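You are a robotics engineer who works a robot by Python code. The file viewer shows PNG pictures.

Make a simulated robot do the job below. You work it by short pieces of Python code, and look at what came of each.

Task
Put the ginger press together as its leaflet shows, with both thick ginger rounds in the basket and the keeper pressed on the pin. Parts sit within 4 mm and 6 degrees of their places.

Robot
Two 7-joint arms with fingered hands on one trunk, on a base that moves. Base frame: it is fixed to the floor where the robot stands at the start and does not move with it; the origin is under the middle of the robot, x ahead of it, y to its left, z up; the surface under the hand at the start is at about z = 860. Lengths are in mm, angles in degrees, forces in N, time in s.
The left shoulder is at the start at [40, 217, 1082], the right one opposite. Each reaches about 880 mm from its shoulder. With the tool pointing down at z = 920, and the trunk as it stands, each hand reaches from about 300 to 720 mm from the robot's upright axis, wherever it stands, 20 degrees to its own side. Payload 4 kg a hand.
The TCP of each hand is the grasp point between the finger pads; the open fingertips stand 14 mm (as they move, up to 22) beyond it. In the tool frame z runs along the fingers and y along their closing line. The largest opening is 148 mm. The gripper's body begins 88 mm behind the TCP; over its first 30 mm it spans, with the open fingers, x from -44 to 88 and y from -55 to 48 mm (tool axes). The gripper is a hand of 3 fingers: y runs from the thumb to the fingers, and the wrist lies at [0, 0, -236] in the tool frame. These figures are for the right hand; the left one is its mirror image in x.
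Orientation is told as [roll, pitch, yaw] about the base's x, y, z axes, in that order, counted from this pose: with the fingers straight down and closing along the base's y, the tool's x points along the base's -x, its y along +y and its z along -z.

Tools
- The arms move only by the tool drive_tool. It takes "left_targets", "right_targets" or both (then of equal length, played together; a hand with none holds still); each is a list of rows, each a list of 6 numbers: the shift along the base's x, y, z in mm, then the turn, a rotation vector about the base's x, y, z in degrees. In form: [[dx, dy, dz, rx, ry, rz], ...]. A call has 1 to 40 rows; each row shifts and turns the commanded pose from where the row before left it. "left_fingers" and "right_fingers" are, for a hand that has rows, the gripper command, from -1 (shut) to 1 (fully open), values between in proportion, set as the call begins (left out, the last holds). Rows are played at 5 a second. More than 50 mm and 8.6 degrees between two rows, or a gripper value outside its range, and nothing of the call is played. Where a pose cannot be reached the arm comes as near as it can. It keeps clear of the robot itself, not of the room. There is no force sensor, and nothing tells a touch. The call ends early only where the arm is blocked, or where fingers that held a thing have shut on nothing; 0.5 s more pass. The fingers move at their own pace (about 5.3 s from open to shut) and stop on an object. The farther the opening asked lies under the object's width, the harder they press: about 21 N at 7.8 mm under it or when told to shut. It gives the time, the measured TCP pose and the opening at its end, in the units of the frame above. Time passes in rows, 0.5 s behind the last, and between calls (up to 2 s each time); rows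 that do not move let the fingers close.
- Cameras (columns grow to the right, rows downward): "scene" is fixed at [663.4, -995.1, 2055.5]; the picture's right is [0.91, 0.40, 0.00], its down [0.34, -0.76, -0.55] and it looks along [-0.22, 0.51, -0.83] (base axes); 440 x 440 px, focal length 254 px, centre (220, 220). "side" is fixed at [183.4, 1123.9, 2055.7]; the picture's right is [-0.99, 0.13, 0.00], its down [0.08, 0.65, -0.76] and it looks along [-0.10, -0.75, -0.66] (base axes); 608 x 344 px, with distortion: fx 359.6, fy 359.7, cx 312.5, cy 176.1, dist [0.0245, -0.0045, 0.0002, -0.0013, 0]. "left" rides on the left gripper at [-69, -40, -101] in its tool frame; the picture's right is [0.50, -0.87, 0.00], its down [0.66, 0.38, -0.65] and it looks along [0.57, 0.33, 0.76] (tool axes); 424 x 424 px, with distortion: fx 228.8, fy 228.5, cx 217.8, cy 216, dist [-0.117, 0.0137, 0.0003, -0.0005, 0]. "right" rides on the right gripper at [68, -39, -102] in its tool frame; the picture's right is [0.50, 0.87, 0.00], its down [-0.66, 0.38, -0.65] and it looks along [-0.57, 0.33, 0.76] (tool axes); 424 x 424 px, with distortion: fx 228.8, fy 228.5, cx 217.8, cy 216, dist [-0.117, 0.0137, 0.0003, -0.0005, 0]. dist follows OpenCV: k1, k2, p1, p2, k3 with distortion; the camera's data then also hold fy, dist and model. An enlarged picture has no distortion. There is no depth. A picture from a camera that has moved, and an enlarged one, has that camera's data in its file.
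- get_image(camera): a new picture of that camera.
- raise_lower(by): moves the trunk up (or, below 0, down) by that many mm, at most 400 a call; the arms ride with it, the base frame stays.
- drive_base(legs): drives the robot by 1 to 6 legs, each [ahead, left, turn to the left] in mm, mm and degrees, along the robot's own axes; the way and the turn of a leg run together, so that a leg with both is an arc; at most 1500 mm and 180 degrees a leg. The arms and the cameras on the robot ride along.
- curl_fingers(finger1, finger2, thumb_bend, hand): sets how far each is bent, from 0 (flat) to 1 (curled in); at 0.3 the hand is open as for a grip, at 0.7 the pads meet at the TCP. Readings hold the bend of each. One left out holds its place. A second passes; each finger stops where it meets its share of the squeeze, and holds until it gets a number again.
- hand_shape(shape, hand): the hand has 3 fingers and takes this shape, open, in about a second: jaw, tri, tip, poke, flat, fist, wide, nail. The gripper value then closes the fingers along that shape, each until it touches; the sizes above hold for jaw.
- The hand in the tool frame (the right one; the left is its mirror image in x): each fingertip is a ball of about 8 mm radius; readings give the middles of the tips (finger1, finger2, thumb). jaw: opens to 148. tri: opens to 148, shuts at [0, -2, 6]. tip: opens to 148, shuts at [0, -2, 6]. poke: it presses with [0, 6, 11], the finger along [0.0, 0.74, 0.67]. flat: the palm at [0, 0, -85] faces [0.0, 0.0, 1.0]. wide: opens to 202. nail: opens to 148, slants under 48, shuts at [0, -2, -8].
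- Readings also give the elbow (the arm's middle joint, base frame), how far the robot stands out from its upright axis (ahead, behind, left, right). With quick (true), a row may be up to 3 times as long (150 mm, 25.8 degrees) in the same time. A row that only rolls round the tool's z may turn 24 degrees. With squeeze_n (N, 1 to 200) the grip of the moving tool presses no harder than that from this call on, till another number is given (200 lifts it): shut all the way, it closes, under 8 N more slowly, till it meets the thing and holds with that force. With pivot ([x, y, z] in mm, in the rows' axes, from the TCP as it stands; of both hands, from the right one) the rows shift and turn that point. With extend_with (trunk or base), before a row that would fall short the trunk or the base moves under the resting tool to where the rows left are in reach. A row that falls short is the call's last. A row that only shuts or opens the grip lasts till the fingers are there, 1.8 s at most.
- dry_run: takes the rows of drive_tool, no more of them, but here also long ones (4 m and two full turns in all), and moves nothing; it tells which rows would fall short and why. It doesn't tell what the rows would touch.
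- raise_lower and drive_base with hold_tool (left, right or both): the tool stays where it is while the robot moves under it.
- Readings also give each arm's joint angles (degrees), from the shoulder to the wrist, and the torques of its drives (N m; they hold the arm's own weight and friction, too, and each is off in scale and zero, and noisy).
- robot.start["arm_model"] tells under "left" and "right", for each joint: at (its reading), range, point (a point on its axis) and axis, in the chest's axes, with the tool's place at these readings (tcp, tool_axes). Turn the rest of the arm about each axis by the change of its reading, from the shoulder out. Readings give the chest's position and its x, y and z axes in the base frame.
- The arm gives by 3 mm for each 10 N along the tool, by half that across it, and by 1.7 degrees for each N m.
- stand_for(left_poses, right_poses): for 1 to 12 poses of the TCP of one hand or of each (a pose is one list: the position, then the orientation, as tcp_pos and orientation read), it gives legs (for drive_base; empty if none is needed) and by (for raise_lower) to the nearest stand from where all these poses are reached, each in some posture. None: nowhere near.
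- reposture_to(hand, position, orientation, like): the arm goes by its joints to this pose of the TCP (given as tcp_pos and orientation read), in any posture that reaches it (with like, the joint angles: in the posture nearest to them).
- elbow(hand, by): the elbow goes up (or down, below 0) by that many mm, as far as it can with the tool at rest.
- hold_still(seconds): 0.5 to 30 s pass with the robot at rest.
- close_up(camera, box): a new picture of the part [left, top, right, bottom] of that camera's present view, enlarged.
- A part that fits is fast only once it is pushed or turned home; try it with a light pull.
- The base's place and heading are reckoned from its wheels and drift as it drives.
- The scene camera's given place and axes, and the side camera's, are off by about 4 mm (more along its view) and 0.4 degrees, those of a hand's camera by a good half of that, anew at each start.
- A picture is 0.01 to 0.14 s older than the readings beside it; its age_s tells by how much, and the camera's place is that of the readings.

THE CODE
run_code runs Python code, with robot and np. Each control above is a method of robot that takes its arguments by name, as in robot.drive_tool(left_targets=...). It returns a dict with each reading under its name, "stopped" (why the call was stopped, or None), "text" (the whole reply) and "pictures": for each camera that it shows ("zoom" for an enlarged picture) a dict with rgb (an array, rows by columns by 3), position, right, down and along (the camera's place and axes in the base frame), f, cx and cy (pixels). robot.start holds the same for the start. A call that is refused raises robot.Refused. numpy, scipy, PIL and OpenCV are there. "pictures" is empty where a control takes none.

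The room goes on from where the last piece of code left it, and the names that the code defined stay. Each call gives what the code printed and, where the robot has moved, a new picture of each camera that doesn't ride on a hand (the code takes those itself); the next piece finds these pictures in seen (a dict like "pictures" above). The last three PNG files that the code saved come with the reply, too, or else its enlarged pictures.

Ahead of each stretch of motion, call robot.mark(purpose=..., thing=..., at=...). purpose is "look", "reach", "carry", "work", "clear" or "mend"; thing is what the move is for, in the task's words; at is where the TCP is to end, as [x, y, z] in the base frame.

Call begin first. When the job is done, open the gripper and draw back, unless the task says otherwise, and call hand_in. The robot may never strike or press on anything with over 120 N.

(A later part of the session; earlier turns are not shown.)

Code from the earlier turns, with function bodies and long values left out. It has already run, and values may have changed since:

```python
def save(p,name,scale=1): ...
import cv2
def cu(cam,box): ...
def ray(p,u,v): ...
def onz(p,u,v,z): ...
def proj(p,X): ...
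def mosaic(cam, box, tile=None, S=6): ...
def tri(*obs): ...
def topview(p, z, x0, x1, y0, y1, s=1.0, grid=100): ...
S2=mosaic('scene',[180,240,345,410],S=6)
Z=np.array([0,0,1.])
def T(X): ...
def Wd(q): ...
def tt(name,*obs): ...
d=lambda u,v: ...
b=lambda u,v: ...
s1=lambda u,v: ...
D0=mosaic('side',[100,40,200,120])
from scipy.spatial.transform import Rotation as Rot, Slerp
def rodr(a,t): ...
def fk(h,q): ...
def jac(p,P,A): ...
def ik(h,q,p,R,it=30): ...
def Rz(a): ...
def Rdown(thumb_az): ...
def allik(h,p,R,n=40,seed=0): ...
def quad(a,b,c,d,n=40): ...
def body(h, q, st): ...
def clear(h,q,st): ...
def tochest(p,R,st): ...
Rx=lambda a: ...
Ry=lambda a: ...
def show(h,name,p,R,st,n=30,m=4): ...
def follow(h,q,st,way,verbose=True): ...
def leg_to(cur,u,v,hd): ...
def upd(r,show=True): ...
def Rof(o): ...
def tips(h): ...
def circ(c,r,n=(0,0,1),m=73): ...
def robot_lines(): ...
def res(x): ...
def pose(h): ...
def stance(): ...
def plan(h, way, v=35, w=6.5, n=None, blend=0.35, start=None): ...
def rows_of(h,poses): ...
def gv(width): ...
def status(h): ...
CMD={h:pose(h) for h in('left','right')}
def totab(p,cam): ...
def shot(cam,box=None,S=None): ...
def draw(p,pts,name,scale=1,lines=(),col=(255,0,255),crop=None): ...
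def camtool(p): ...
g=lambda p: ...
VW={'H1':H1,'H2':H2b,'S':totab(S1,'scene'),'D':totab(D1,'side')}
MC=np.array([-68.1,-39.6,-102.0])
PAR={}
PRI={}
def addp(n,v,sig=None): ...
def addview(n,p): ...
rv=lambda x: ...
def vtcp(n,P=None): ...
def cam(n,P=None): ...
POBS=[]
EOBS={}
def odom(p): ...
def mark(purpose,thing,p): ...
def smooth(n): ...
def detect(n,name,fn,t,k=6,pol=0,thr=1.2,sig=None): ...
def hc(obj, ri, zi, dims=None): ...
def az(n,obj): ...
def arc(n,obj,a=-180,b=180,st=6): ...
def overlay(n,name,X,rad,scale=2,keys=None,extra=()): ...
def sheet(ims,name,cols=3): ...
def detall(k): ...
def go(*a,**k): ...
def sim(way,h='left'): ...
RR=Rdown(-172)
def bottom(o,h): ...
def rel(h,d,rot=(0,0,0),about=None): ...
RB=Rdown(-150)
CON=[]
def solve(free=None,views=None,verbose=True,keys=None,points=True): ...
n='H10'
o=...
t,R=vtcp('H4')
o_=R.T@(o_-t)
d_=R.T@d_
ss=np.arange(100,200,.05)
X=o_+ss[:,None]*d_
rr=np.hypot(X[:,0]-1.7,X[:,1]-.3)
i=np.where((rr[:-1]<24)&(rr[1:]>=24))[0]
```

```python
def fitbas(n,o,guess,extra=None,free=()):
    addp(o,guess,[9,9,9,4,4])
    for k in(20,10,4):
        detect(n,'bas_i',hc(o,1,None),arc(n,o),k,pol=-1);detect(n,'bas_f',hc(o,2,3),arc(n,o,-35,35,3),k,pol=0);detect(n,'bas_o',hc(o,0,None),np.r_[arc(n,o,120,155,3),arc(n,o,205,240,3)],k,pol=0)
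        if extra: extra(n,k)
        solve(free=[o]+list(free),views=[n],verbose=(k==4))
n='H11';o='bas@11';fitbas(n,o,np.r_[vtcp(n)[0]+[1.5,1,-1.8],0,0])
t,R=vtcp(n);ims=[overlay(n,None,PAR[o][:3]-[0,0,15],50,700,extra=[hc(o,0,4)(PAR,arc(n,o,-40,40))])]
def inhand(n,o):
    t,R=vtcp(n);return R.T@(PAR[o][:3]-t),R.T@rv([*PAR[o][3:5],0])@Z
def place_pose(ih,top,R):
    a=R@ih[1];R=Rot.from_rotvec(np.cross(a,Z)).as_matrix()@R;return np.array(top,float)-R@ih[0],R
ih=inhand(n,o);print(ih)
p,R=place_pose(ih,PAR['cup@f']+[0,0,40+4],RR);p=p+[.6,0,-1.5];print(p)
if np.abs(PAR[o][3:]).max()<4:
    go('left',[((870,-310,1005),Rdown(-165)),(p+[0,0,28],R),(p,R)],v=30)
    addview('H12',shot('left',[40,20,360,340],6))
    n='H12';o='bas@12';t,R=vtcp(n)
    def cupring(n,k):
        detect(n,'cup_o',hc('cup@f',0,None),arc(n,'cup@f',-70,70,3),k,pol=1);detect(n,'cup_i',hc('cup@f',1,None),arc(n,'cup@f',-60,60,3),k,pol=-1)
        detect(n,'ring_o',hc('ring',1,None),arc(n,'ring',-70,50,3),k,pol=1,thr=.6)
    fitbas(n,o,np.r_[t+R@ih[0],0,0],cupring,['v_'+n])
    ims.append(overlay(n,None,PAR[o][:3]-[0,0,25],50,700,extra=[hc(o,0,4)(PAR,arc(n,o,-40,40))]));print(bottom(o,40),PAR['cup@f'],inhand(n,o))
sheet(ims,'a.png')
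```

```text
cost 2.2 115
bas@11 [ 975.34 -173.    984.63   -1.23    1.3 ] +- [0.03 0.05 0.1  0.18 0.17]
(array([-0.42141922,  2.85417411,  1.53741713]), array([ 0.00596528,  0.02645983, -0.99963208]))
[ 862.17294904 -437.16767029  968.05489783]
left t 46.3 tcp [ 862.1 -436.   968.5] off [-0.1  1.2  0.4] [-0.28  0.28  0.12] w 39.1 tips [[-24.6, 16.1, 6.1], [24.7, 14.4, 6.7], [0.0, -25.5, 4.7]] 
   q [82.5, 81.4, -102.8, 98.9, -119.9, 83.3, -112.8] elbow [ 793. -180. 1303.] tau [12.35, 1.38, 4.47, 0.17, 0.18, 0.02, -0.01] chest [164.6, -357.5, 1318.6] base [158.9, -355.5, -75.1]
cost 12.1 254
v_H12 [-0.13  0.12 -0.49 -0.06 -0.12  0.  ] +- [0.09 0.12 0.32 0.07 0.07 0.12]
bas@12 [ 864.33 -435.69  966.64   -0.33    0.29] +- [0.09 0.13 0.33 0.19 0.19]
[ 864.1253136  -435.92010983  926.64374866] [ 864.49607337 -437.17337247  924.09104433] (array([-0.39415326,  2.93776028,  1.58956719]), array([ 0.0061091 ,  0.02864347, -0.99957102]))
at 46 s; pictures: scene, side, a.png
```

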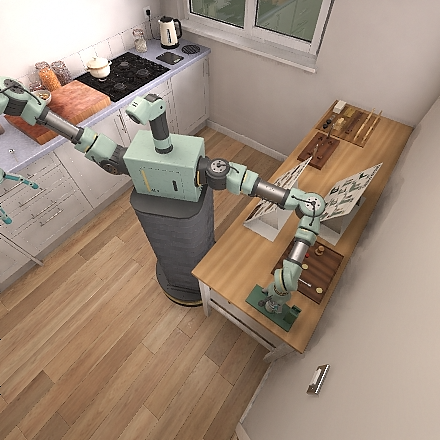

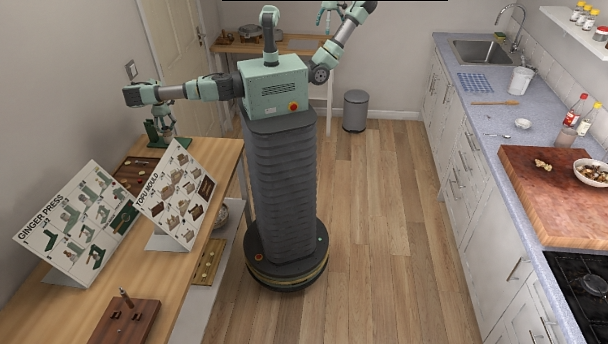

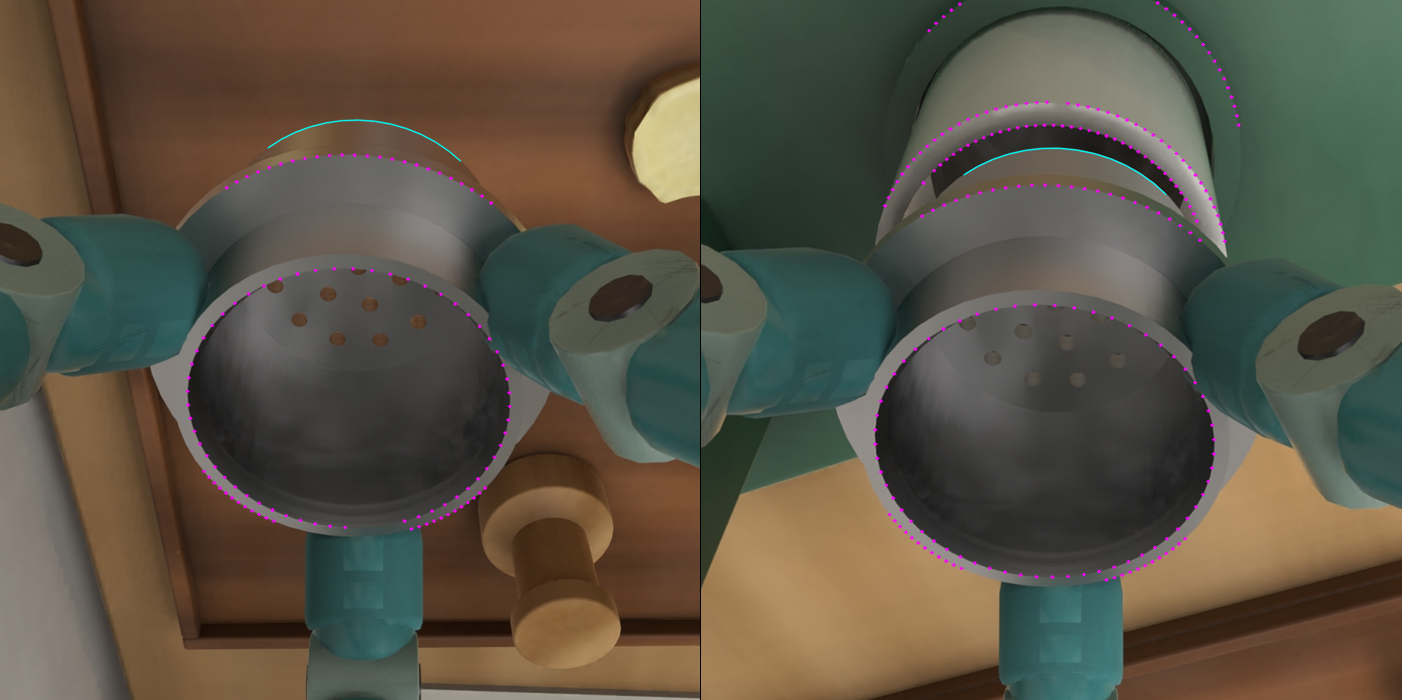

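```python
go('left',poses=[rel('left',d) for d in[(.3,-1.2,0),(.3,-1.2,-1),(.3,-1.2,-3),(.3,-1.2,-6),(.3,-1.2,-11),(.3,-1.2,-17),(.3,-1.2,-22),(.3,-1.2,-25.5),(.3,-1.2,-27)]])
addview('H13',shot('left',[40,20,360,340],6))
n='H13';o='bas@13';t,R=vtcp(n)
def ringonly(n,k): detect(n,'ring_o',hc('ring',1,None),arc(n,'ring',-70,50,3),k,pol=1,thr=.6)
fitbas(n,o,np.r_[t+R@ih[0],0,0],ringonly,['v_'+n]);print(bottom(o,40),PAR['cup@f'],inhand(n,o))
addview('D3',shot('side',[120,110,221,167]))
sheet([overlay(n,None,PAR[o][:3]-[0,0,25],50,700),overlay('D3',None,PAR[o][:3]-[0,0,15],60,700)],'a.png')
```

```text
left t 48.4 tcp [ 862.1 -436.5  943.6] off [-0.4  1.9  2.5] [-0.28  0.28  0.12] w 39.1 tips [[-24.6, 16.1, 6.1], [24.7, 14.4, 6.7], [0.0, -25.5, 4.7]] 
   q [79.0, 79.9, -103.4, 97.0, -118.9, 78.3, -110.8] elbow [ 792. -189. 1293.] tau [11.87, 2.41, 4.67, 0.14, 0.19, 0.02, 0.07] chest [164.5, -357.7, 1318.6] base [158.9, -355.5, -75.1]
cost 7.6 170
v_H13 [-0.33 -0.68 -0.12 -0.04  0.02 -0.  ] +- [0.13 0.15 0.42 0.12 0.12 0.12]
bas@13 [ 864.55 -436.91  941.65   -0.31    0.38] +- [0.13 0.16 0.43 0.22 0.21]
[ 864.2837207  -437.12527341  901.64792909] [ 864.49607337 -437.17337247  924.09104433] (array([-0.39791359,  2.93399672,  1.57141043]), array([ 0.00623534,  0.02868989, -0.99956891]))
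at 48 s; pictures: scene, side, a.png
```

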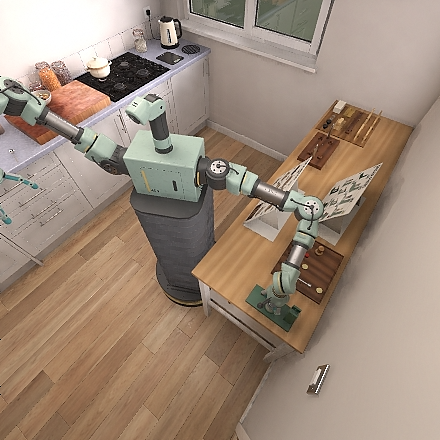

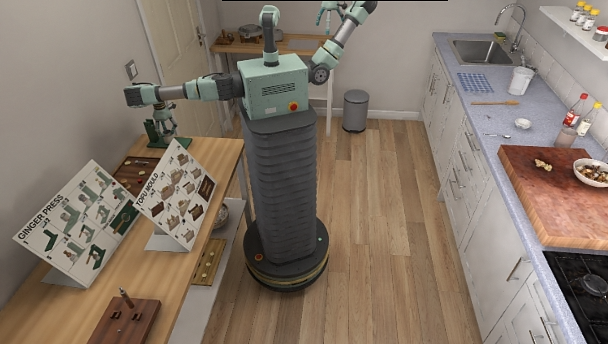

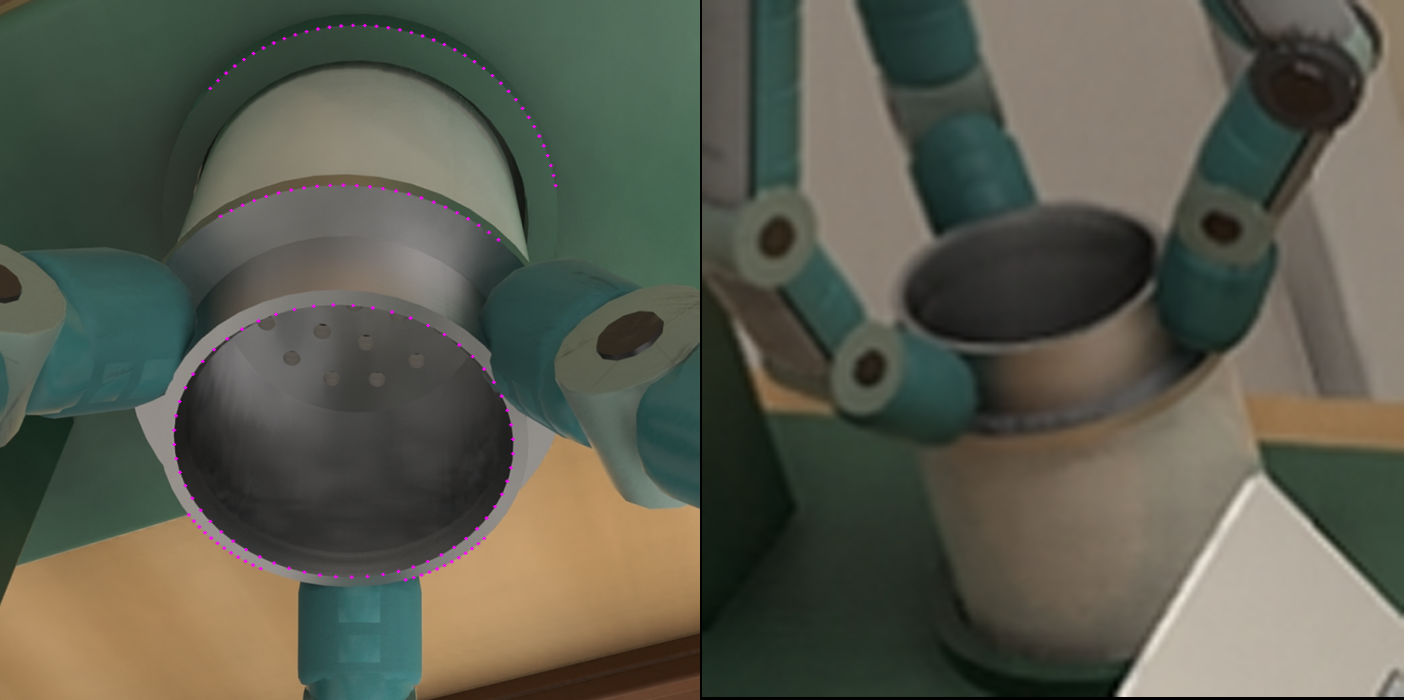

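```python
go('left',[rel('left',[0,0,-1.3])],n=1)
mark('clear','basket',(864,-437,975))
go('left',width=58,hold=1)
addview('H14',shot('left',[40,20,360,340],6))
n='H14';o='bas@f';fitbas(n,o,[864.5,-437,940,0,0],ringonly,['v_'+n])
ims=[overlay(n,None,PAR[o][:3]-[0,0,25],50,450)]
ims+=[overlay(n,None,PAR['p_'+g_]-[0,0,4],24,450,keys=[]) for n,g_ in[('H9','g1'),('H11','g1'),('H8','g1'),('H2','g1'),('H11','g2'),('H8','g2'),('H2','g2')]]
sheet(ims,'a.png',4)
```

```text
left t 48.7 tcp [ 862.1 -436.5  943.6] off [-0.4  1.9  3.8] [-0.27  0.18  0.12] w 39.1 tips [[-24.6, 16.1, 6.1], [24.7, 14.4, 6.7], [0.0, -25.5, 4.7]] 
   q [79.0, 79.9, -103.4, 97.0, -119.0, 78.2, -110.7] elbow [ 792. -189. 1293.] tau [11.91, 1.51, 5.23, 1.03, 0.16, -0.1, 0.05] chest [164.4, -357.5, 1318.6] base [158.9, -355.5, -75.1]
left t 49.8 tcp [ 860.9 -437.4  941.3] off [-1.6  0.9  1.5] [-0.28  0.28  0.12] w 58.7 tips [[-31.7, 18.7, 6.5], [31.9, 18.1, 5.7], [-0.2, -36.8, 5.4]] 
   q [78.7, 79.8, -103.4, 97.0, -118.9, 77.9, -110.5] elbow [ 795. -188. 1295.] tau [12.58, 2.66, 4.53, 0.44, 0.14, 0.04, -0.03] chest [164.3, -357.5, 1318.6] base [158.9, -355.5, -75.1]
cost 60.6 109
v_H14 [ 0.34 -1.07 -0.37 -0.05 -0.02 -0.  ] +- [0.13 0.15 0.42 0.12 0.12 0.12]
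bas@f [ 864.1  -438.    940.42   -1.34   -0.65] +- [0.15 0.17 0.45 0.45 0.26]
at 50 s; pictures: scene, side, a.png
```

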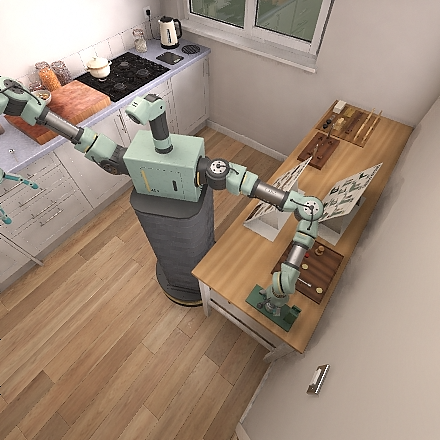

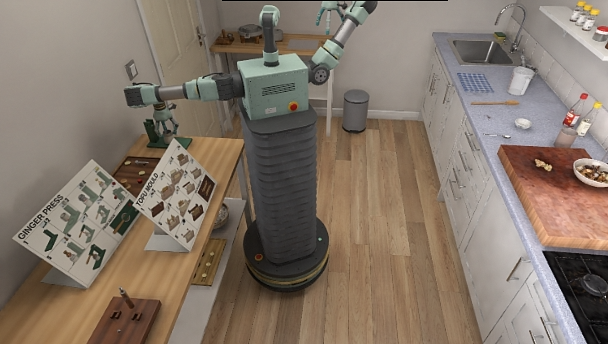

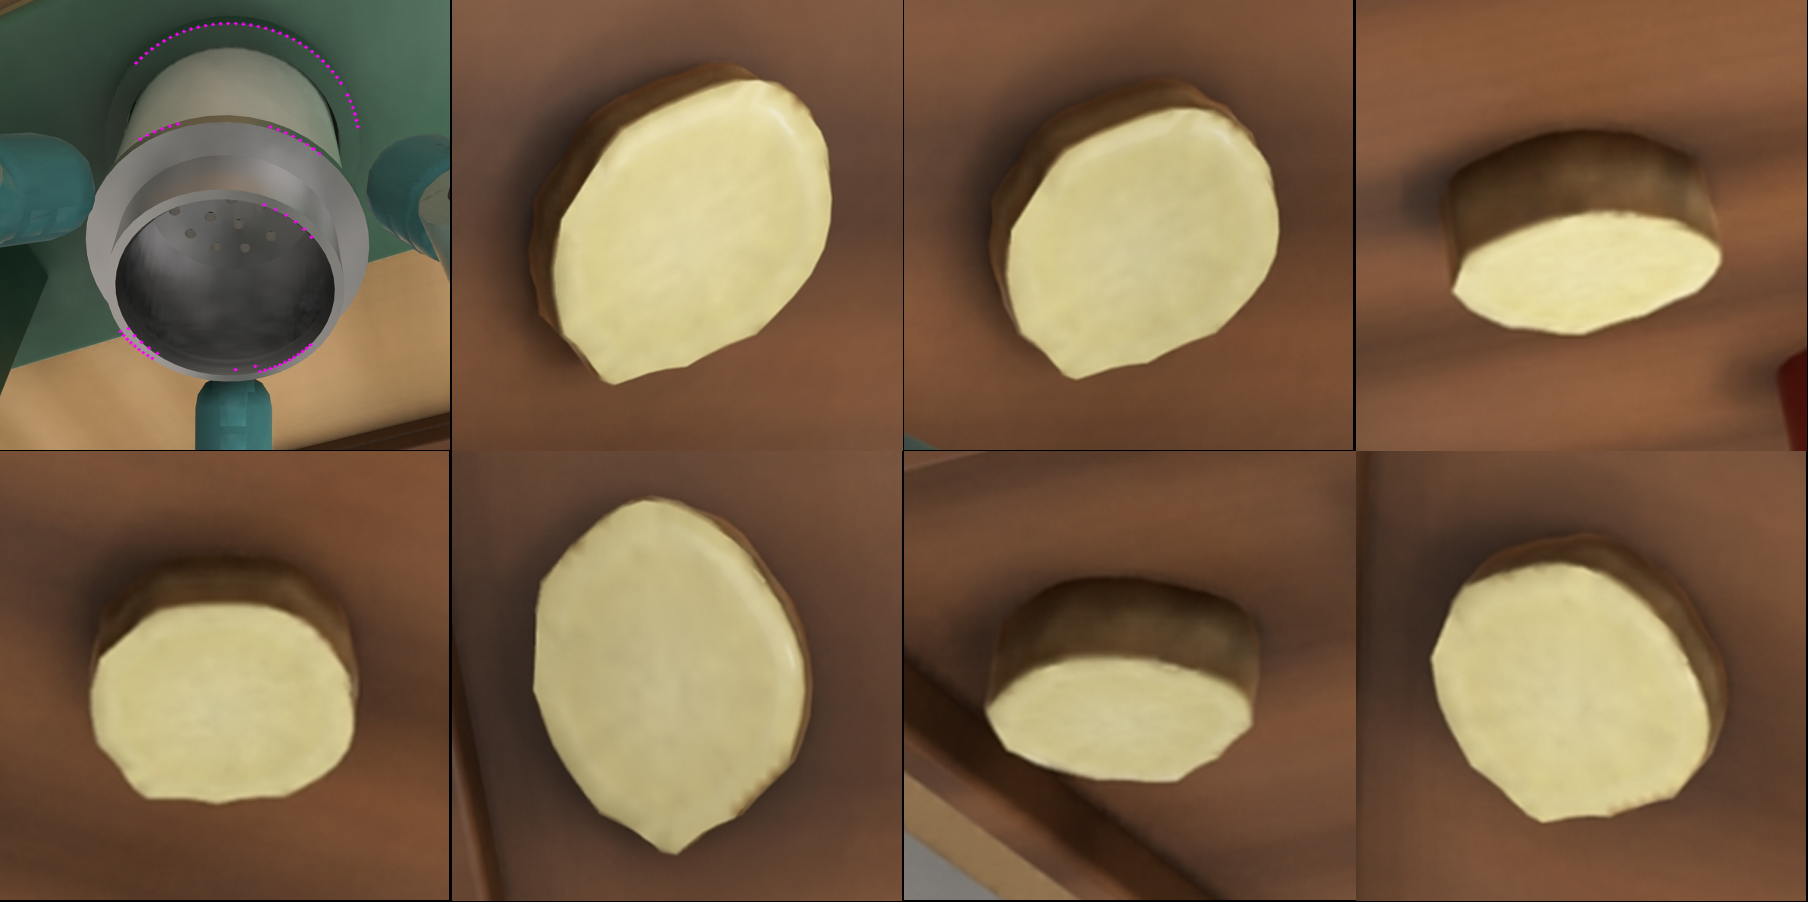

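```python
def fitseat(n,o,guess):
    addp(o,guess)
    for k in(24,12,4):
        detect(n,'bas_i',hc(o,1,None),arc(n,o),k,pol=-1);detect(n,'bas_f',hc(o,2,3),np.r_[arc(n,o,-110,-70,3),arc(n,o,-35,35,3),arc(n,o,70,110,3)],k,pol=1);EOBS.pop((n,'bas_o'),None)
        ringonly(n,k);solve(free=[o,'v_'+n],views=[n],verbose=(k==4))
PRI.pop('bas@f');fitseat('H14','bas@f',[864.6,-437,940])
def blob(n,X,rad,test):
    c=cam(n);uv=proj(c,X);m=rad*c['f']/((X-c['position'])@c['along']);l,t=max(0,int(uv[0]-m)),max(0,int(uv[1]-m))
    im=c['rgb'][t:int(uv[1]+m),l:int(uv[0]+m)].astype(float);M=test(im).astype('uint8')
    cs,_=cv2.findContours(M,cv2.RETR_EXTERNAL,cv2.CHAIN_APPROX_NONE);cc=max(cs,key=cv2.contourArea)[:,0]+[l+.5,t+.5]
    Q=np.array([onz(c,u,v,X[2]) for u,v in cc]);mo=cv2.moments((Q[:,:2]-X[:2]).astype('float32'));ctr=np.r_[X[0]+mo['m10']/mo['m00'],X[1]+mo['m01']/mo['m00'],X[2]]
    return ctr,np.sqrt(abs(mo['m00'])/np.pi),proj(c,ctr)
yellow=lambda im:(im[...,1]>.86*im[...,0])&(im[...,1]>130)&(im[...,2]<.85*im[...,1])
for g_,ns in(('g1',['H1','H2','H5','H8','H9','H11','S','S2','D2']),('g2',['H1','H2','H5','H8','H11','S','S2','D'])):
    addp(g_,PAR['p_'+g_]+[0,0,1])
    for n in ns:
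        c_,r_,uv=blob(n,PAR[g_],26,yellow);POBS.append((n,(lambda P,k=g_:P[k]),uv,1.5))
    print(g_,r_)
detect('H11','plu_t',hc('plu',0,None),arc('H11','plu',100,260),10)
solve(verbose=['m','g','bas@f','cup@f','plu','kee','p_pin','p_tofu'])
addview('Sw',totab(S2,'scene'));addview('Dw',totab(D0,'side'))
print('switch plate corners',tri((cam('Sw'),902,757),(cam('Dw'),159,163)),tri((cam('Sw'),828,932),(cam('Dw'),203,124)))
print('table back edge',onz(cam('H2'),160/.6,200/.6,860),onz(cam('H2'),184/.6,1000/.6,860),onz(cam('H9'),(1085-864)/.4,560/.4,860),'wall/skirting',onz(cam('Sw'),416,1018,100),onz(cam('Sw'),395,1015,0))
tmp=dict(cam('S'));tmp['cx']=(220-245)*6;tmp['cy']=(220-270)*6
print('wrist outline',[onz(tmp,u/2,v/2,1165).round()-[865,-438,1165] for u,v in[(615,320),(600,343),(500,340),(400,315),(360,220),(380,85),(670,70)]])
```

```text
cost 10.5 164
v_H14 [ 0.32 -1.07 -0.35 -0.06 -0.05 -0.  ] +- [0.11 0.14 0.42 0.1  0.09 0.12]
bas@f [ 863.34 -437.5   941.4 ] +- [0.1  0.15 0.43]
g1 12.870398216844004
g2 12.976602605208056
cost 216.4 3813
mount [ 3.72  1.63  0.04 -0.19  0.33  0.03] +- [0.74 0.74 1.66 0.06 0.06 0.08]
p_pintip [ 901.6  -244.21  876.49] +- [0.71 0.88 1.88]
p_tofu [ 699.84 -133.22  860.22] +- [1.15 1.49 2.16]
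plu [922.12 -51.08 917.67] +- [0.67 0.87 1.71]
plu_d [13.87 18.86 54.19 38.  ] +- [0.1  0.22 0.29 5.  ]
kee [ 881.9  -104.83  881.52] +- [0.64 0.82 1.74]
kee_d [ 9.8  16.61  1.  ] +- [0.12 0.32 0.05]
cup@f [ 864.8  -437.16  924.46] +- [0.72 0.72 1.69]
bas@f [ 863.64 -437.37  941.5 ] +- [0.72 0.73 1.72]
g1 [ 901.2  -166.33  874.48] +- [0.67 0.72 1.71]
g2 [1009.51 -236.12  874.63] +- [0.75 0.83 1.72]
switch plate corners (array([1079.9, -599.2, 1232.5]), [0.0, 0.0]) (array([1080.3, -683.4, 1232.7]), [0.3, 0.3])
table back edge [1066.83094214 -292.48677851  860.        ] [1062.83820393  127.39044222  860.        ] [1065.0869608   -24.49436619  860.        ] wall/skirting [1076.76240497 -805.88446123  100.        ] [1068.26380331 -816.11505206    0.        ]
wrist outline [array([ 51., -13.,   0.]), array([ 50., -22.,   0.]), array([ 26., -38.,   0.]), array([ -1., -49.,   0.]), array([-24., -32.,   0.]), array([-40.,   9.,   0.]), array([29., 66.,  0.])]
at 50 s; pictures: none, as the robot has not moved
```

```python
RG=Rdown(-165)
p0=CMD['left'][0]
way=[(p0+[0,0,45],CMD['left'][1]),((880,-340,985),RG),((901,-167,935),RG),((901,-167,897),RG)]
sim(way+[((901,-167,879),RG),((901,-180,960),RG),((864,-437,985),RG),((864,-437,957),RG),((880,-340,985),RG),((1009,-236,930),RG),((1009,-236,879),RG)])
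go('left',way[:1],v=25)
mark('reach','thick ginger round',(901.2,-166.3,880))
go('left',way[1:],width=42,v=32)
addview('H15',shot('left',[40,0,424,340],6))
n='H15';c_,r_,uv=blob(n,PAR['g1'],22,yellow);print(c_,r_,vtcp(n)[0]);save(VW[n],'a.png',.45)
```

```text
0          [  84   81 -102   99 -121   87 -114] elbow [ 794. -182. 1304.] 137 tofu tofu 140 err 0.0
1          [  83   94 -102  100 -118   85 -118] elbow [ 767. -101. 1312.] 132 tofu tofu 132 err 0.0
2          [  81  109 -114   91 -106   67 -138] elbow [ 715.  -22. 1320.] 113 wall tofu 129 err 0.0
3          [  84  105 -124   87 -102   59 -136] elbow [ 728.  -37. 1309.] 97 table tofu 119 err 0.0
4          [  85  103 -129   85  -99   54 -135] elbow [ 735.  -47. 1304.] 79 table tofu 116 err 0.0
5          [  80  110 -109   94 -109   73 -138] elbow [ 713.  -19. 1325.] 99 table tofu 137 err 0.0
6          [  84   81 -101   97 -119   87 -109] elbow [ 793. -180. 1303.] 116 wall tofu 139 err 0.0
7          [  80   80 -102   96 -117   81 -107] elbow [ 794. -187. 1296.] 137 tofu tofu 137 err 0.0
8          [  82   94 -101  100 -118   84 -118] elbow [ 767. -102. 1312.] 132 tofu tofu 133 err 0.0
9          [  75   87 -111   58  -89   70 -155] elbow [ 782. -140. 1296.] 5 wall tofu 125 err 0.0
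10         [  66   81 -114   50  -74   61 -158] elbow [ 788. -170. 1272.] 5 wall tofu 116 err 0.0
left t 51.1 tcp [ 861.6 -438.   985.2] off [-0.9  0.4  0.4] [-0.28  0.28  0.12] w 58.2 tips [[-31.7, 18.7, 6.5], [31.9, 18.1, 5.7], [-0.2, -36.8, 5.4]] 
   q [83.7, 82.1, -100.9, 100.0, -120.9, 87.2, -114.2] elbow [ 791. -177. 1306.] tau [12.55, 1.41, 5.02, 0.45, 0.12, 0.15, -0.09] chest [164.4, -357.5, 1318.6] base [158.9, -355.5, -75.1]
left t 54.1 tcp [ 900.2 -167.4  898.6] off [-0.8 -0.4  1.6] [-0.03  0.1  -0.08] w 40.5 tips [[-24.8, 15.1, 6.1], [25.6, 14.5, 5.7], [-0.3, -29.9, 6.0]] 
   q [88.9, 107.1, -125.7, 88.2, -104.9, 62.3, -137.4] elbow [ 718.  -30. 1302.] tau [0.28, 0.36, 3.94, -0.03, 0.18, 0.0, 0.1] chest [164.2, -357.6, 1316.6] base [158.9, -355.5, -75.1]
[ 901.84014025 -166.0564043   874.48127263] 13.606309938075972 [ 899.72985634 -166.87422522  898.76934692]
at 54 s; pictures: scene, side, a.png
```

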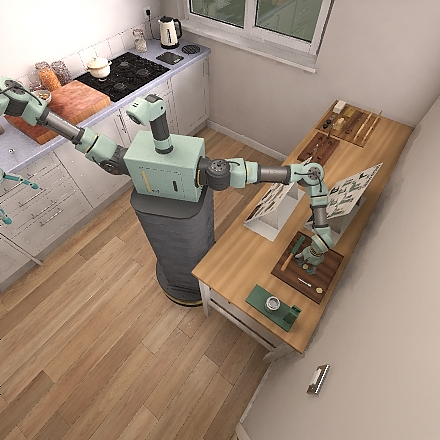

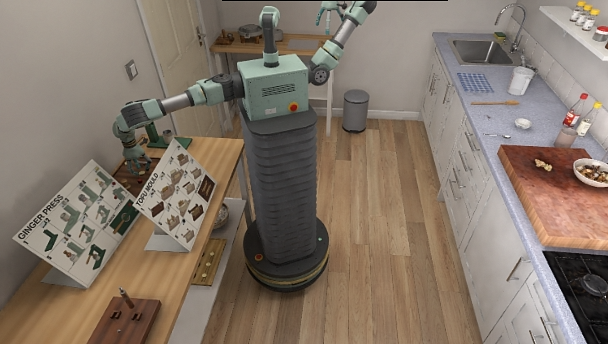

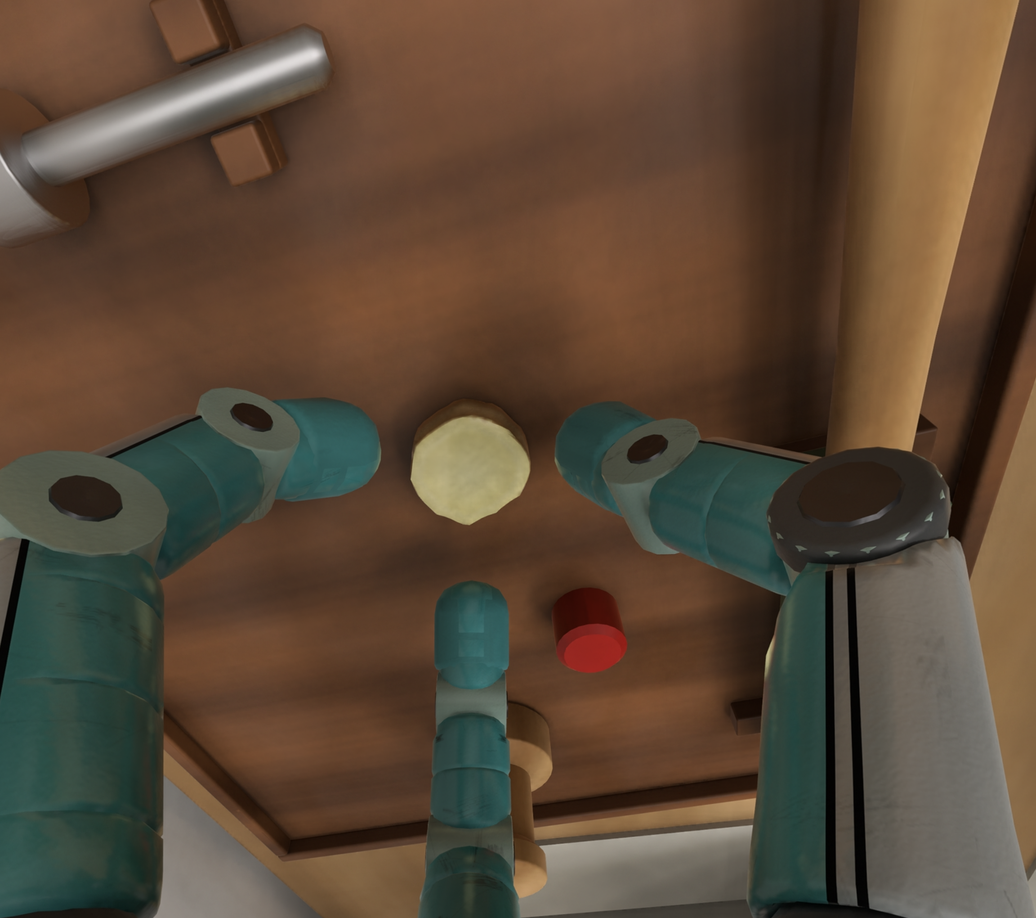

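```python
go('left',[((902.5,-166.3,878.3),RG)],v=10)
go('left',width=0,hold=1,squeeze_n=8)
mark('carry','thick ginger round',(863.6,-437.4,957))
go('left',[((902.5,-166.3,905),RG)],v=10)
addview('H16',shot('left',[100,60,340,300],6))
save(VW['H16'],'a.png',.5);save(mosaic('side',[100,140,201,197]),'b.png',1.5)
```

```text
left t 55.4 tcp [ 902.8 -166.6  881.2] off [ 0.3 -0.3  2.9] [-0.1  -0.03 -0.08] w 40.5 tips [[-25.0, 14.2, 6.2], [24.5, 13.6, 6.4], [-0.3, -29.9, 6.0]] 
   q [90.2, 104.9, -130.9, 85.4, -101.4, 57.6, -137.2] elbow [ 728.  -41. 1297.] tau [-0.34, -0.34, 3.05, -0.08, 0.21, 0.01, 0.04] chest [163.7, -357.6, 1316.6] base [158.9, -355.5, -75.1]
left t 56.6 tcp [ 903.1 -166.6  880.9] off [ 0.6 -0.3  2.6] [-0.1  -0.03 -0.08] w 23.9 tips [[-18.2, 10.0, 6.5], [17.8, 10.9, 5.8], [0.3, -18.3, 6.1]] 
   q [90.2, 104.8, -130.9, 85.4, -101.3, 57.5, -137.2] elbow [ 728.  -41. 1297.] tau [0.45, -0.08, 3.05, 0.26, 0.19, 0.1, -0.05] chest [164.2, -357.7, 1316.6] base [158.9, -355.5, -75.1]
left t 58.2 tcp [ 900.9 -166.3  905.1] off [-1.6 -0.   0.1] [-0.12  0.07 -0.08] w 24.1 tips [[-18.2, 10.0, 6.5], [17.8, 10.9, 5.8], [0.3, -18.3, 6.1]] 
   q [87.0, 107.4, -123.2, 88.2, -104.6, 63.1, -138.3] elbow [ 718.  -28. 1306.] tau [-1.04, 0.58, 4.35, -0.3, 0.26, 0.22, -0.02] chest [164.3, -357.6, 1316.6] base [158.9, -355.5, -75.1]
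at 58 s; pictures: scene, side, a.png, b.png
```

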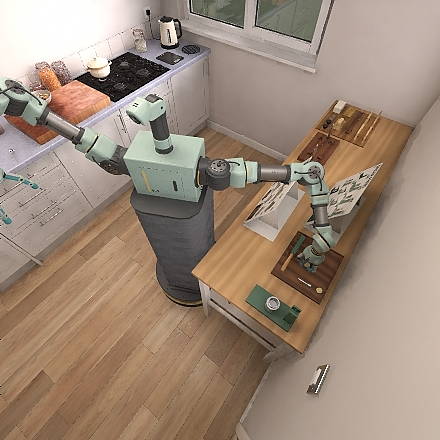

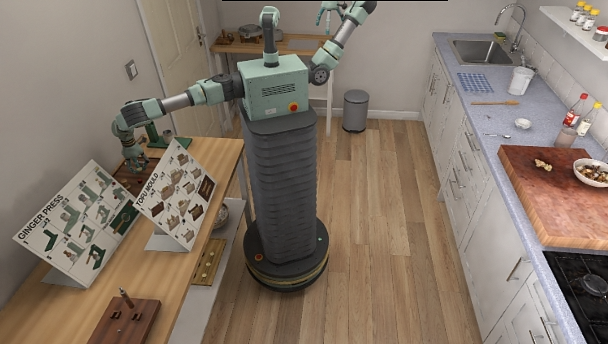

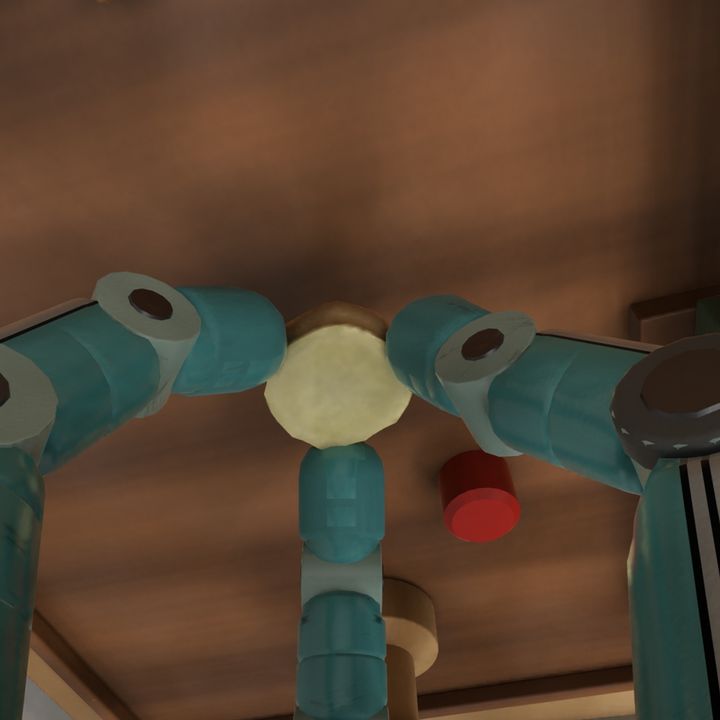

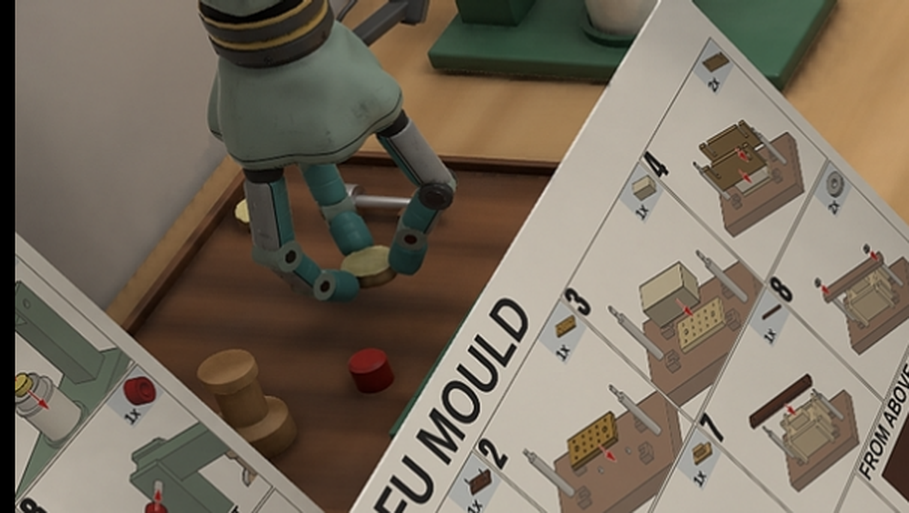

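```python
yel2=lambda im:(im[...,1]>.86*im[...,0])&(im[...,0]>85)&(im[...,2]<.8*im[...,1])
t,R=vtcp('H16');c_,r_,uv=blob('H16',t-[0,0,6.5],20,yel2);print(c_-t,r_);dg=c_-t
p=np.r_[PAR['bas@f'][:2]-dg[:2]+[.6,-.3],957]
go('left',[((895,-185,965),RG),((868,-350,990),RG),(p+[0,0,30],RG),(p,RG)],v=32)
addview('H17',shot('left',[40,20,360,340],6))
def lock_basket(n):
    o='bas@f'
    for k in(20,10,4):
        detect(n,'bas_f',hc(o,2,3),arc(n,o,-40,40,3),k,pol=1);detect(n,'bas_i',hc(o,1,None),arc(n,o,-30,30,3),k,pol=-1);ringonly(n,k);solve(free=['v_'+n],views=[n],verbose=(k==4))
n='H17';lock_basket(n);t,R=vtcp(n);print(t,blob(n,t-[0,0,6.5],20,yel2)[0],PAR['bas@f'])
sheet([overlay(n,None,PAR['bas@f']-[0,0,15],50,700)],'a.png')
```

```text
[ 2.77289944  0.22818293 -6.5       ] 13.385814954349843
left t 61.4 tcp [ 859.5 -437.5  958. ] off [-2.   0.4  1. ] [-0.03  0.1  -0.08] w 24.1 tips [[-18.2, 10.0, 6.5], [17.8, 10.2, 5.8], [0.3, -18.3, 6.1]] 
   q [77.2, 80.9, -98.0, 97.3, -118.5, 82.5, -107.1] elbow [ 792. -182. 1292.] tau [11.6, 2.16, 5.38, 0.61, 0.11, 0.01, 0.04] chest [164.1, -356.8, 1317.4] base [158.9, -355.5, -75.1]
cost 9.5 99
v_H17 [ 0.87  0.19  0.62 -0.03  0.02  0.  ] +- [0.07 0.12 0.29 0.06 0.07 0.12]
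[ 860.40029277 -437.2427696   958.28729403] [ 862.99290763 -436.83182486  951.78729403] [ 863.63773352 -437.36925539  941.5024138 ]
at 61 s; pictures: scene, side, a.png
```

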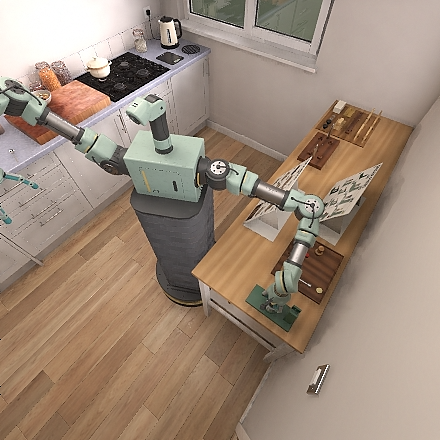

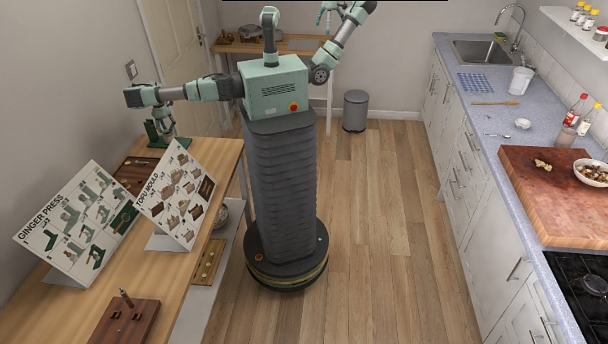

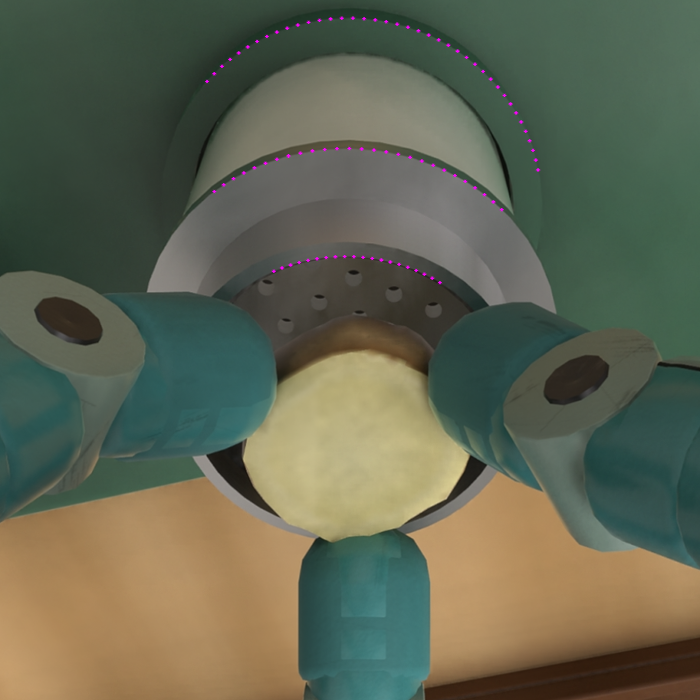

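```python
mark('clear','thick ginger round',CMD['left'][0])
go('left',[rel('left',[.6,-.4,-1.5])],n=1,width=42,hold=2)
addview('H18',shot('left',[100,60,340,300],6));addview('S3',shot('scene',[245,270,318,343]))
sheet([overlay('H18',None,PAR['bas@f']-[0,0,15],45,700),overlay('S3',None,PAR['bas@f']-[0,0,15],60,700)],'a.png')
```

```text
left t 62.6 tcp [ 860.1 -436.6  955.3] off [-2.   1.7 -0.2] [-0.03  0.1  -0.08] w 43.5 tips [[-26.8, 16.8, 5.9], [26.9, 14.3, 6.2], [-0.4, -28.7, 6.4]] 
   q [76.9, 80.8, -98.1, 97.1, -118.4, 82.1, -107.0] elbow [ 791. -186. 1295.] tau [12.51, 3.28, 5.12, 0.78, 0.25, 0.01, -0.03] chest [164.3, -357.0, 1317.4] base [158.9, -355.5, -75.1]
at 63 s; pictures: scene, side, a.png
```

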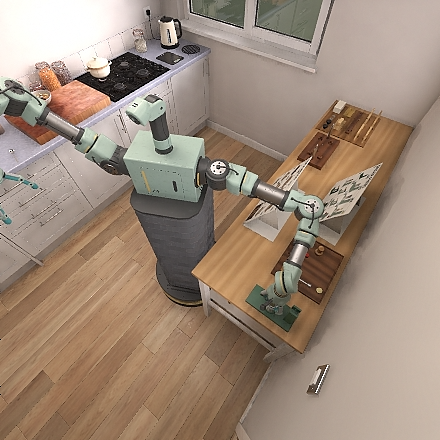

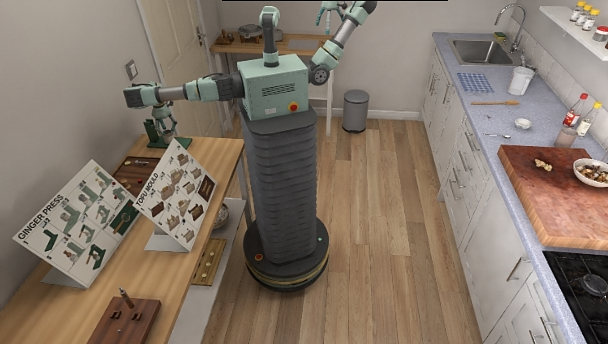

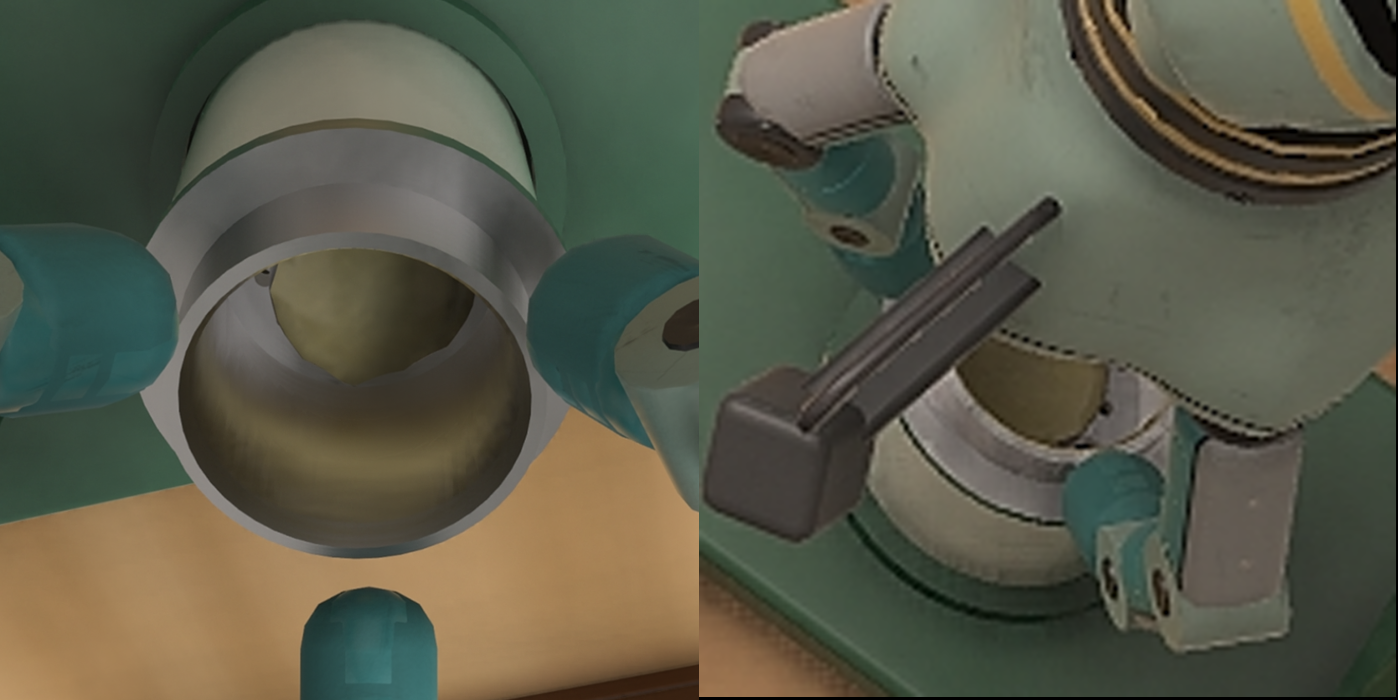

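```python
def fingerpt(n,u,v,which,lat):
    t,R=vtcp(n);o,d=ray(cam(n),u,v);o=R.T@(o-t);d=R.T@d
    e={'f1':np.array([-.866,.5,0]),'th':np.array([0,-1.,0])}[which];nn=np.cross(e,Z);nn*=np.sign(nn@MC)
    X=o+d*(lat-o@nn)/(d@nn);return np.round([X@e,X[2]],1)
for n,s_,pts in[('H15',.45,[(250,416,'f1'),(84,497,'f1'),(646,447,'th'),(850,492,'th'),(198,402,'f1'),(298,440,'f1'),(225,388,'f1')]),('H16',.5,[(150,303,'f1'),(482,343,'th')]),('H5',.6,[(328,482,'f1'),(102,590,'f1'),(890,516,'th')])]:
    print(n,VW[n]['tips'][[0,2]].tolist(),[fingerpt(n,u/s_,v/s_,w,9.5) for u,v,w in pts])
print('rim top inner corner',tri((cam('H2'),270/.6,277/.6),(cam('H1'),233,967),(cam('S'),955/2,930/2)),tri((cam('H3'),361/.6,606/.6),(cam('H9'),(1161-864)/.4,616/.4)))
c=cam('H11');print([onz(c,u/.45,v/.45,872).round(1) for u,v in[(186,0),(162,0),(240,300),(222,300)]])
```

```text
H15 [[-24.8, 15.1, 6.1], [-0.3, -29.9, 6.0]] [array([ 45.9, -12.8]), array([ 56.1, -43.3]), array([ 36.6, -14.2]), array([ 55.3, -41.7]), array([ 52.9, -15.5]), array([ 38.1, -13.2]), array([51.1, -8.5])]
H16 [[-18.2, 10.0, 6.5], [0.3, -18.3, 6.1]] [array([ 38.5, -11.9]), array([ 28. , -14.2])]
H5 [[-24.9, 15.2, 5.6], [-0.1, -32.3, 6.0]] [array([ 46.4, -13.2]), array([ 56.8, -43.7]), array([ 39.9, -15.3])]
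rim top inner corner (array([1033.5, -286.4,  871.1]), [0.4, 0.8, 1.0]) (array([1032.3,    1.7,  871.8]), [0.3, 0.3])
[array([1032.2, -257.5,  872. ]), array([1038.3, -257.5,  872. ]), array([1033.2, -185.2,  872. ]), array([1039.2, -185.2,  872. ])]
at 63 s; pictures: none, as the robot has not moved
```

```python
def axis_of(o):
    y,pt=np.radians(o[3]),np.radians(o[4]);a=np.array([np.cos(y)*np.cos(pt),np.sin(y)*np.cos(pt),np.sin(pt)]);b=np.array([-np.sin(y),np.cos(y),0]);return a,b,np.cross(a,b)
def sil(obj,n,rfn,side,off=lambda P:0):
    C=cam(n)['position']
    def fn(P,t):
        o=P[obj];a,b,c=axis_of(o);r=rfn(P);w=C-o[:3];w=w-a*(w@a);D=np.linalg.norm(w);w=w/D;s=np.cross(a,w)*side
        return o[:3]+(t[:,None]+off(P))*a+r*(w*r/D+s*np.sqrt(1-(r/D)**2))
    return fn
def axc(obj,rfn,off):
    def fn(P,t):
        o=P[obj];a,b,c=axis_of(o);t=np.radians(t)[:,None];return o[:3]+off(P)*a+rfn(P)*(np.cos(t)*b+np.sin(t)*c)
    return fn
def axaz(n,obj):
    a,b,c=axis_of(PAR[obj]);w=cam(n)['position']-PAR[obj][:3];return np.degrees(np.arctan2(w@c,w@b)),w@a
addp('pin',[954,-240.3,877,184.3,0]);addp('pin_d',[11,14,4,52,2.5],[2,3,1,5,1])
rH=lambda P:P['pin_d'][0];rS=lambda P:P['pin_d'][2]
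def detpin(n,o,k,shaft=True,head=True,tipc=True,ts=None):
    a0,al=axaz(n,o)
    for sd in(1,-1):
        if shaft: detect(n,f'pin_s{sd}',sil(o,n,rS,sd),np.r_[np.arange(6,28,1.),np.arange(42,48,1.)] if ts is None else ts,k,thr=.8)
        if head: detect(n,f'pin_h{sd}',sil(o,n,rH,sd),np.arange(-12,-2,.7),k,thr=.8)
    if head:
        if al>-14: detect(n,'pin_e',axc(o,rH,lambda P:-P['pin_d'][1]),a0+np.arange(-70,70,6.),k)
        detect(n,'pin_sh',axc(o,rH,lambda P:0),a0+np.arange(-70,70,6.),k)
for k in(14,8,4):
    for n in('H1','H2','H11','S'): detpin(n,'pin',k if n!='S' else k/2+1)
    detpin('H15','pin',k,head=False)
    solve(free=['pin','pin_d'],verbose=(k==4))
sheet([overlay(n,None,PAR['pin'][:3]+[-18,0,0],42,600,keys=['pin'],extra=[axc('pin',lambda P:2.5,lambda P:52)(PAR,np.arange(0,361,10.))]) for n in('H2','H11','H15')],'a.png')
```

```text
cost 369.3 421
pin [ 953.23 -241.21  873.03  183.37    3.13] +- [0.05 0.03 0.07 0.05 0.16]
pin_d [10.12 13.87  3.87 52.    2.5 ] +- [0.04 0.06 0.01 5.   1.  ]
at 63 s; pictures: a.png
```

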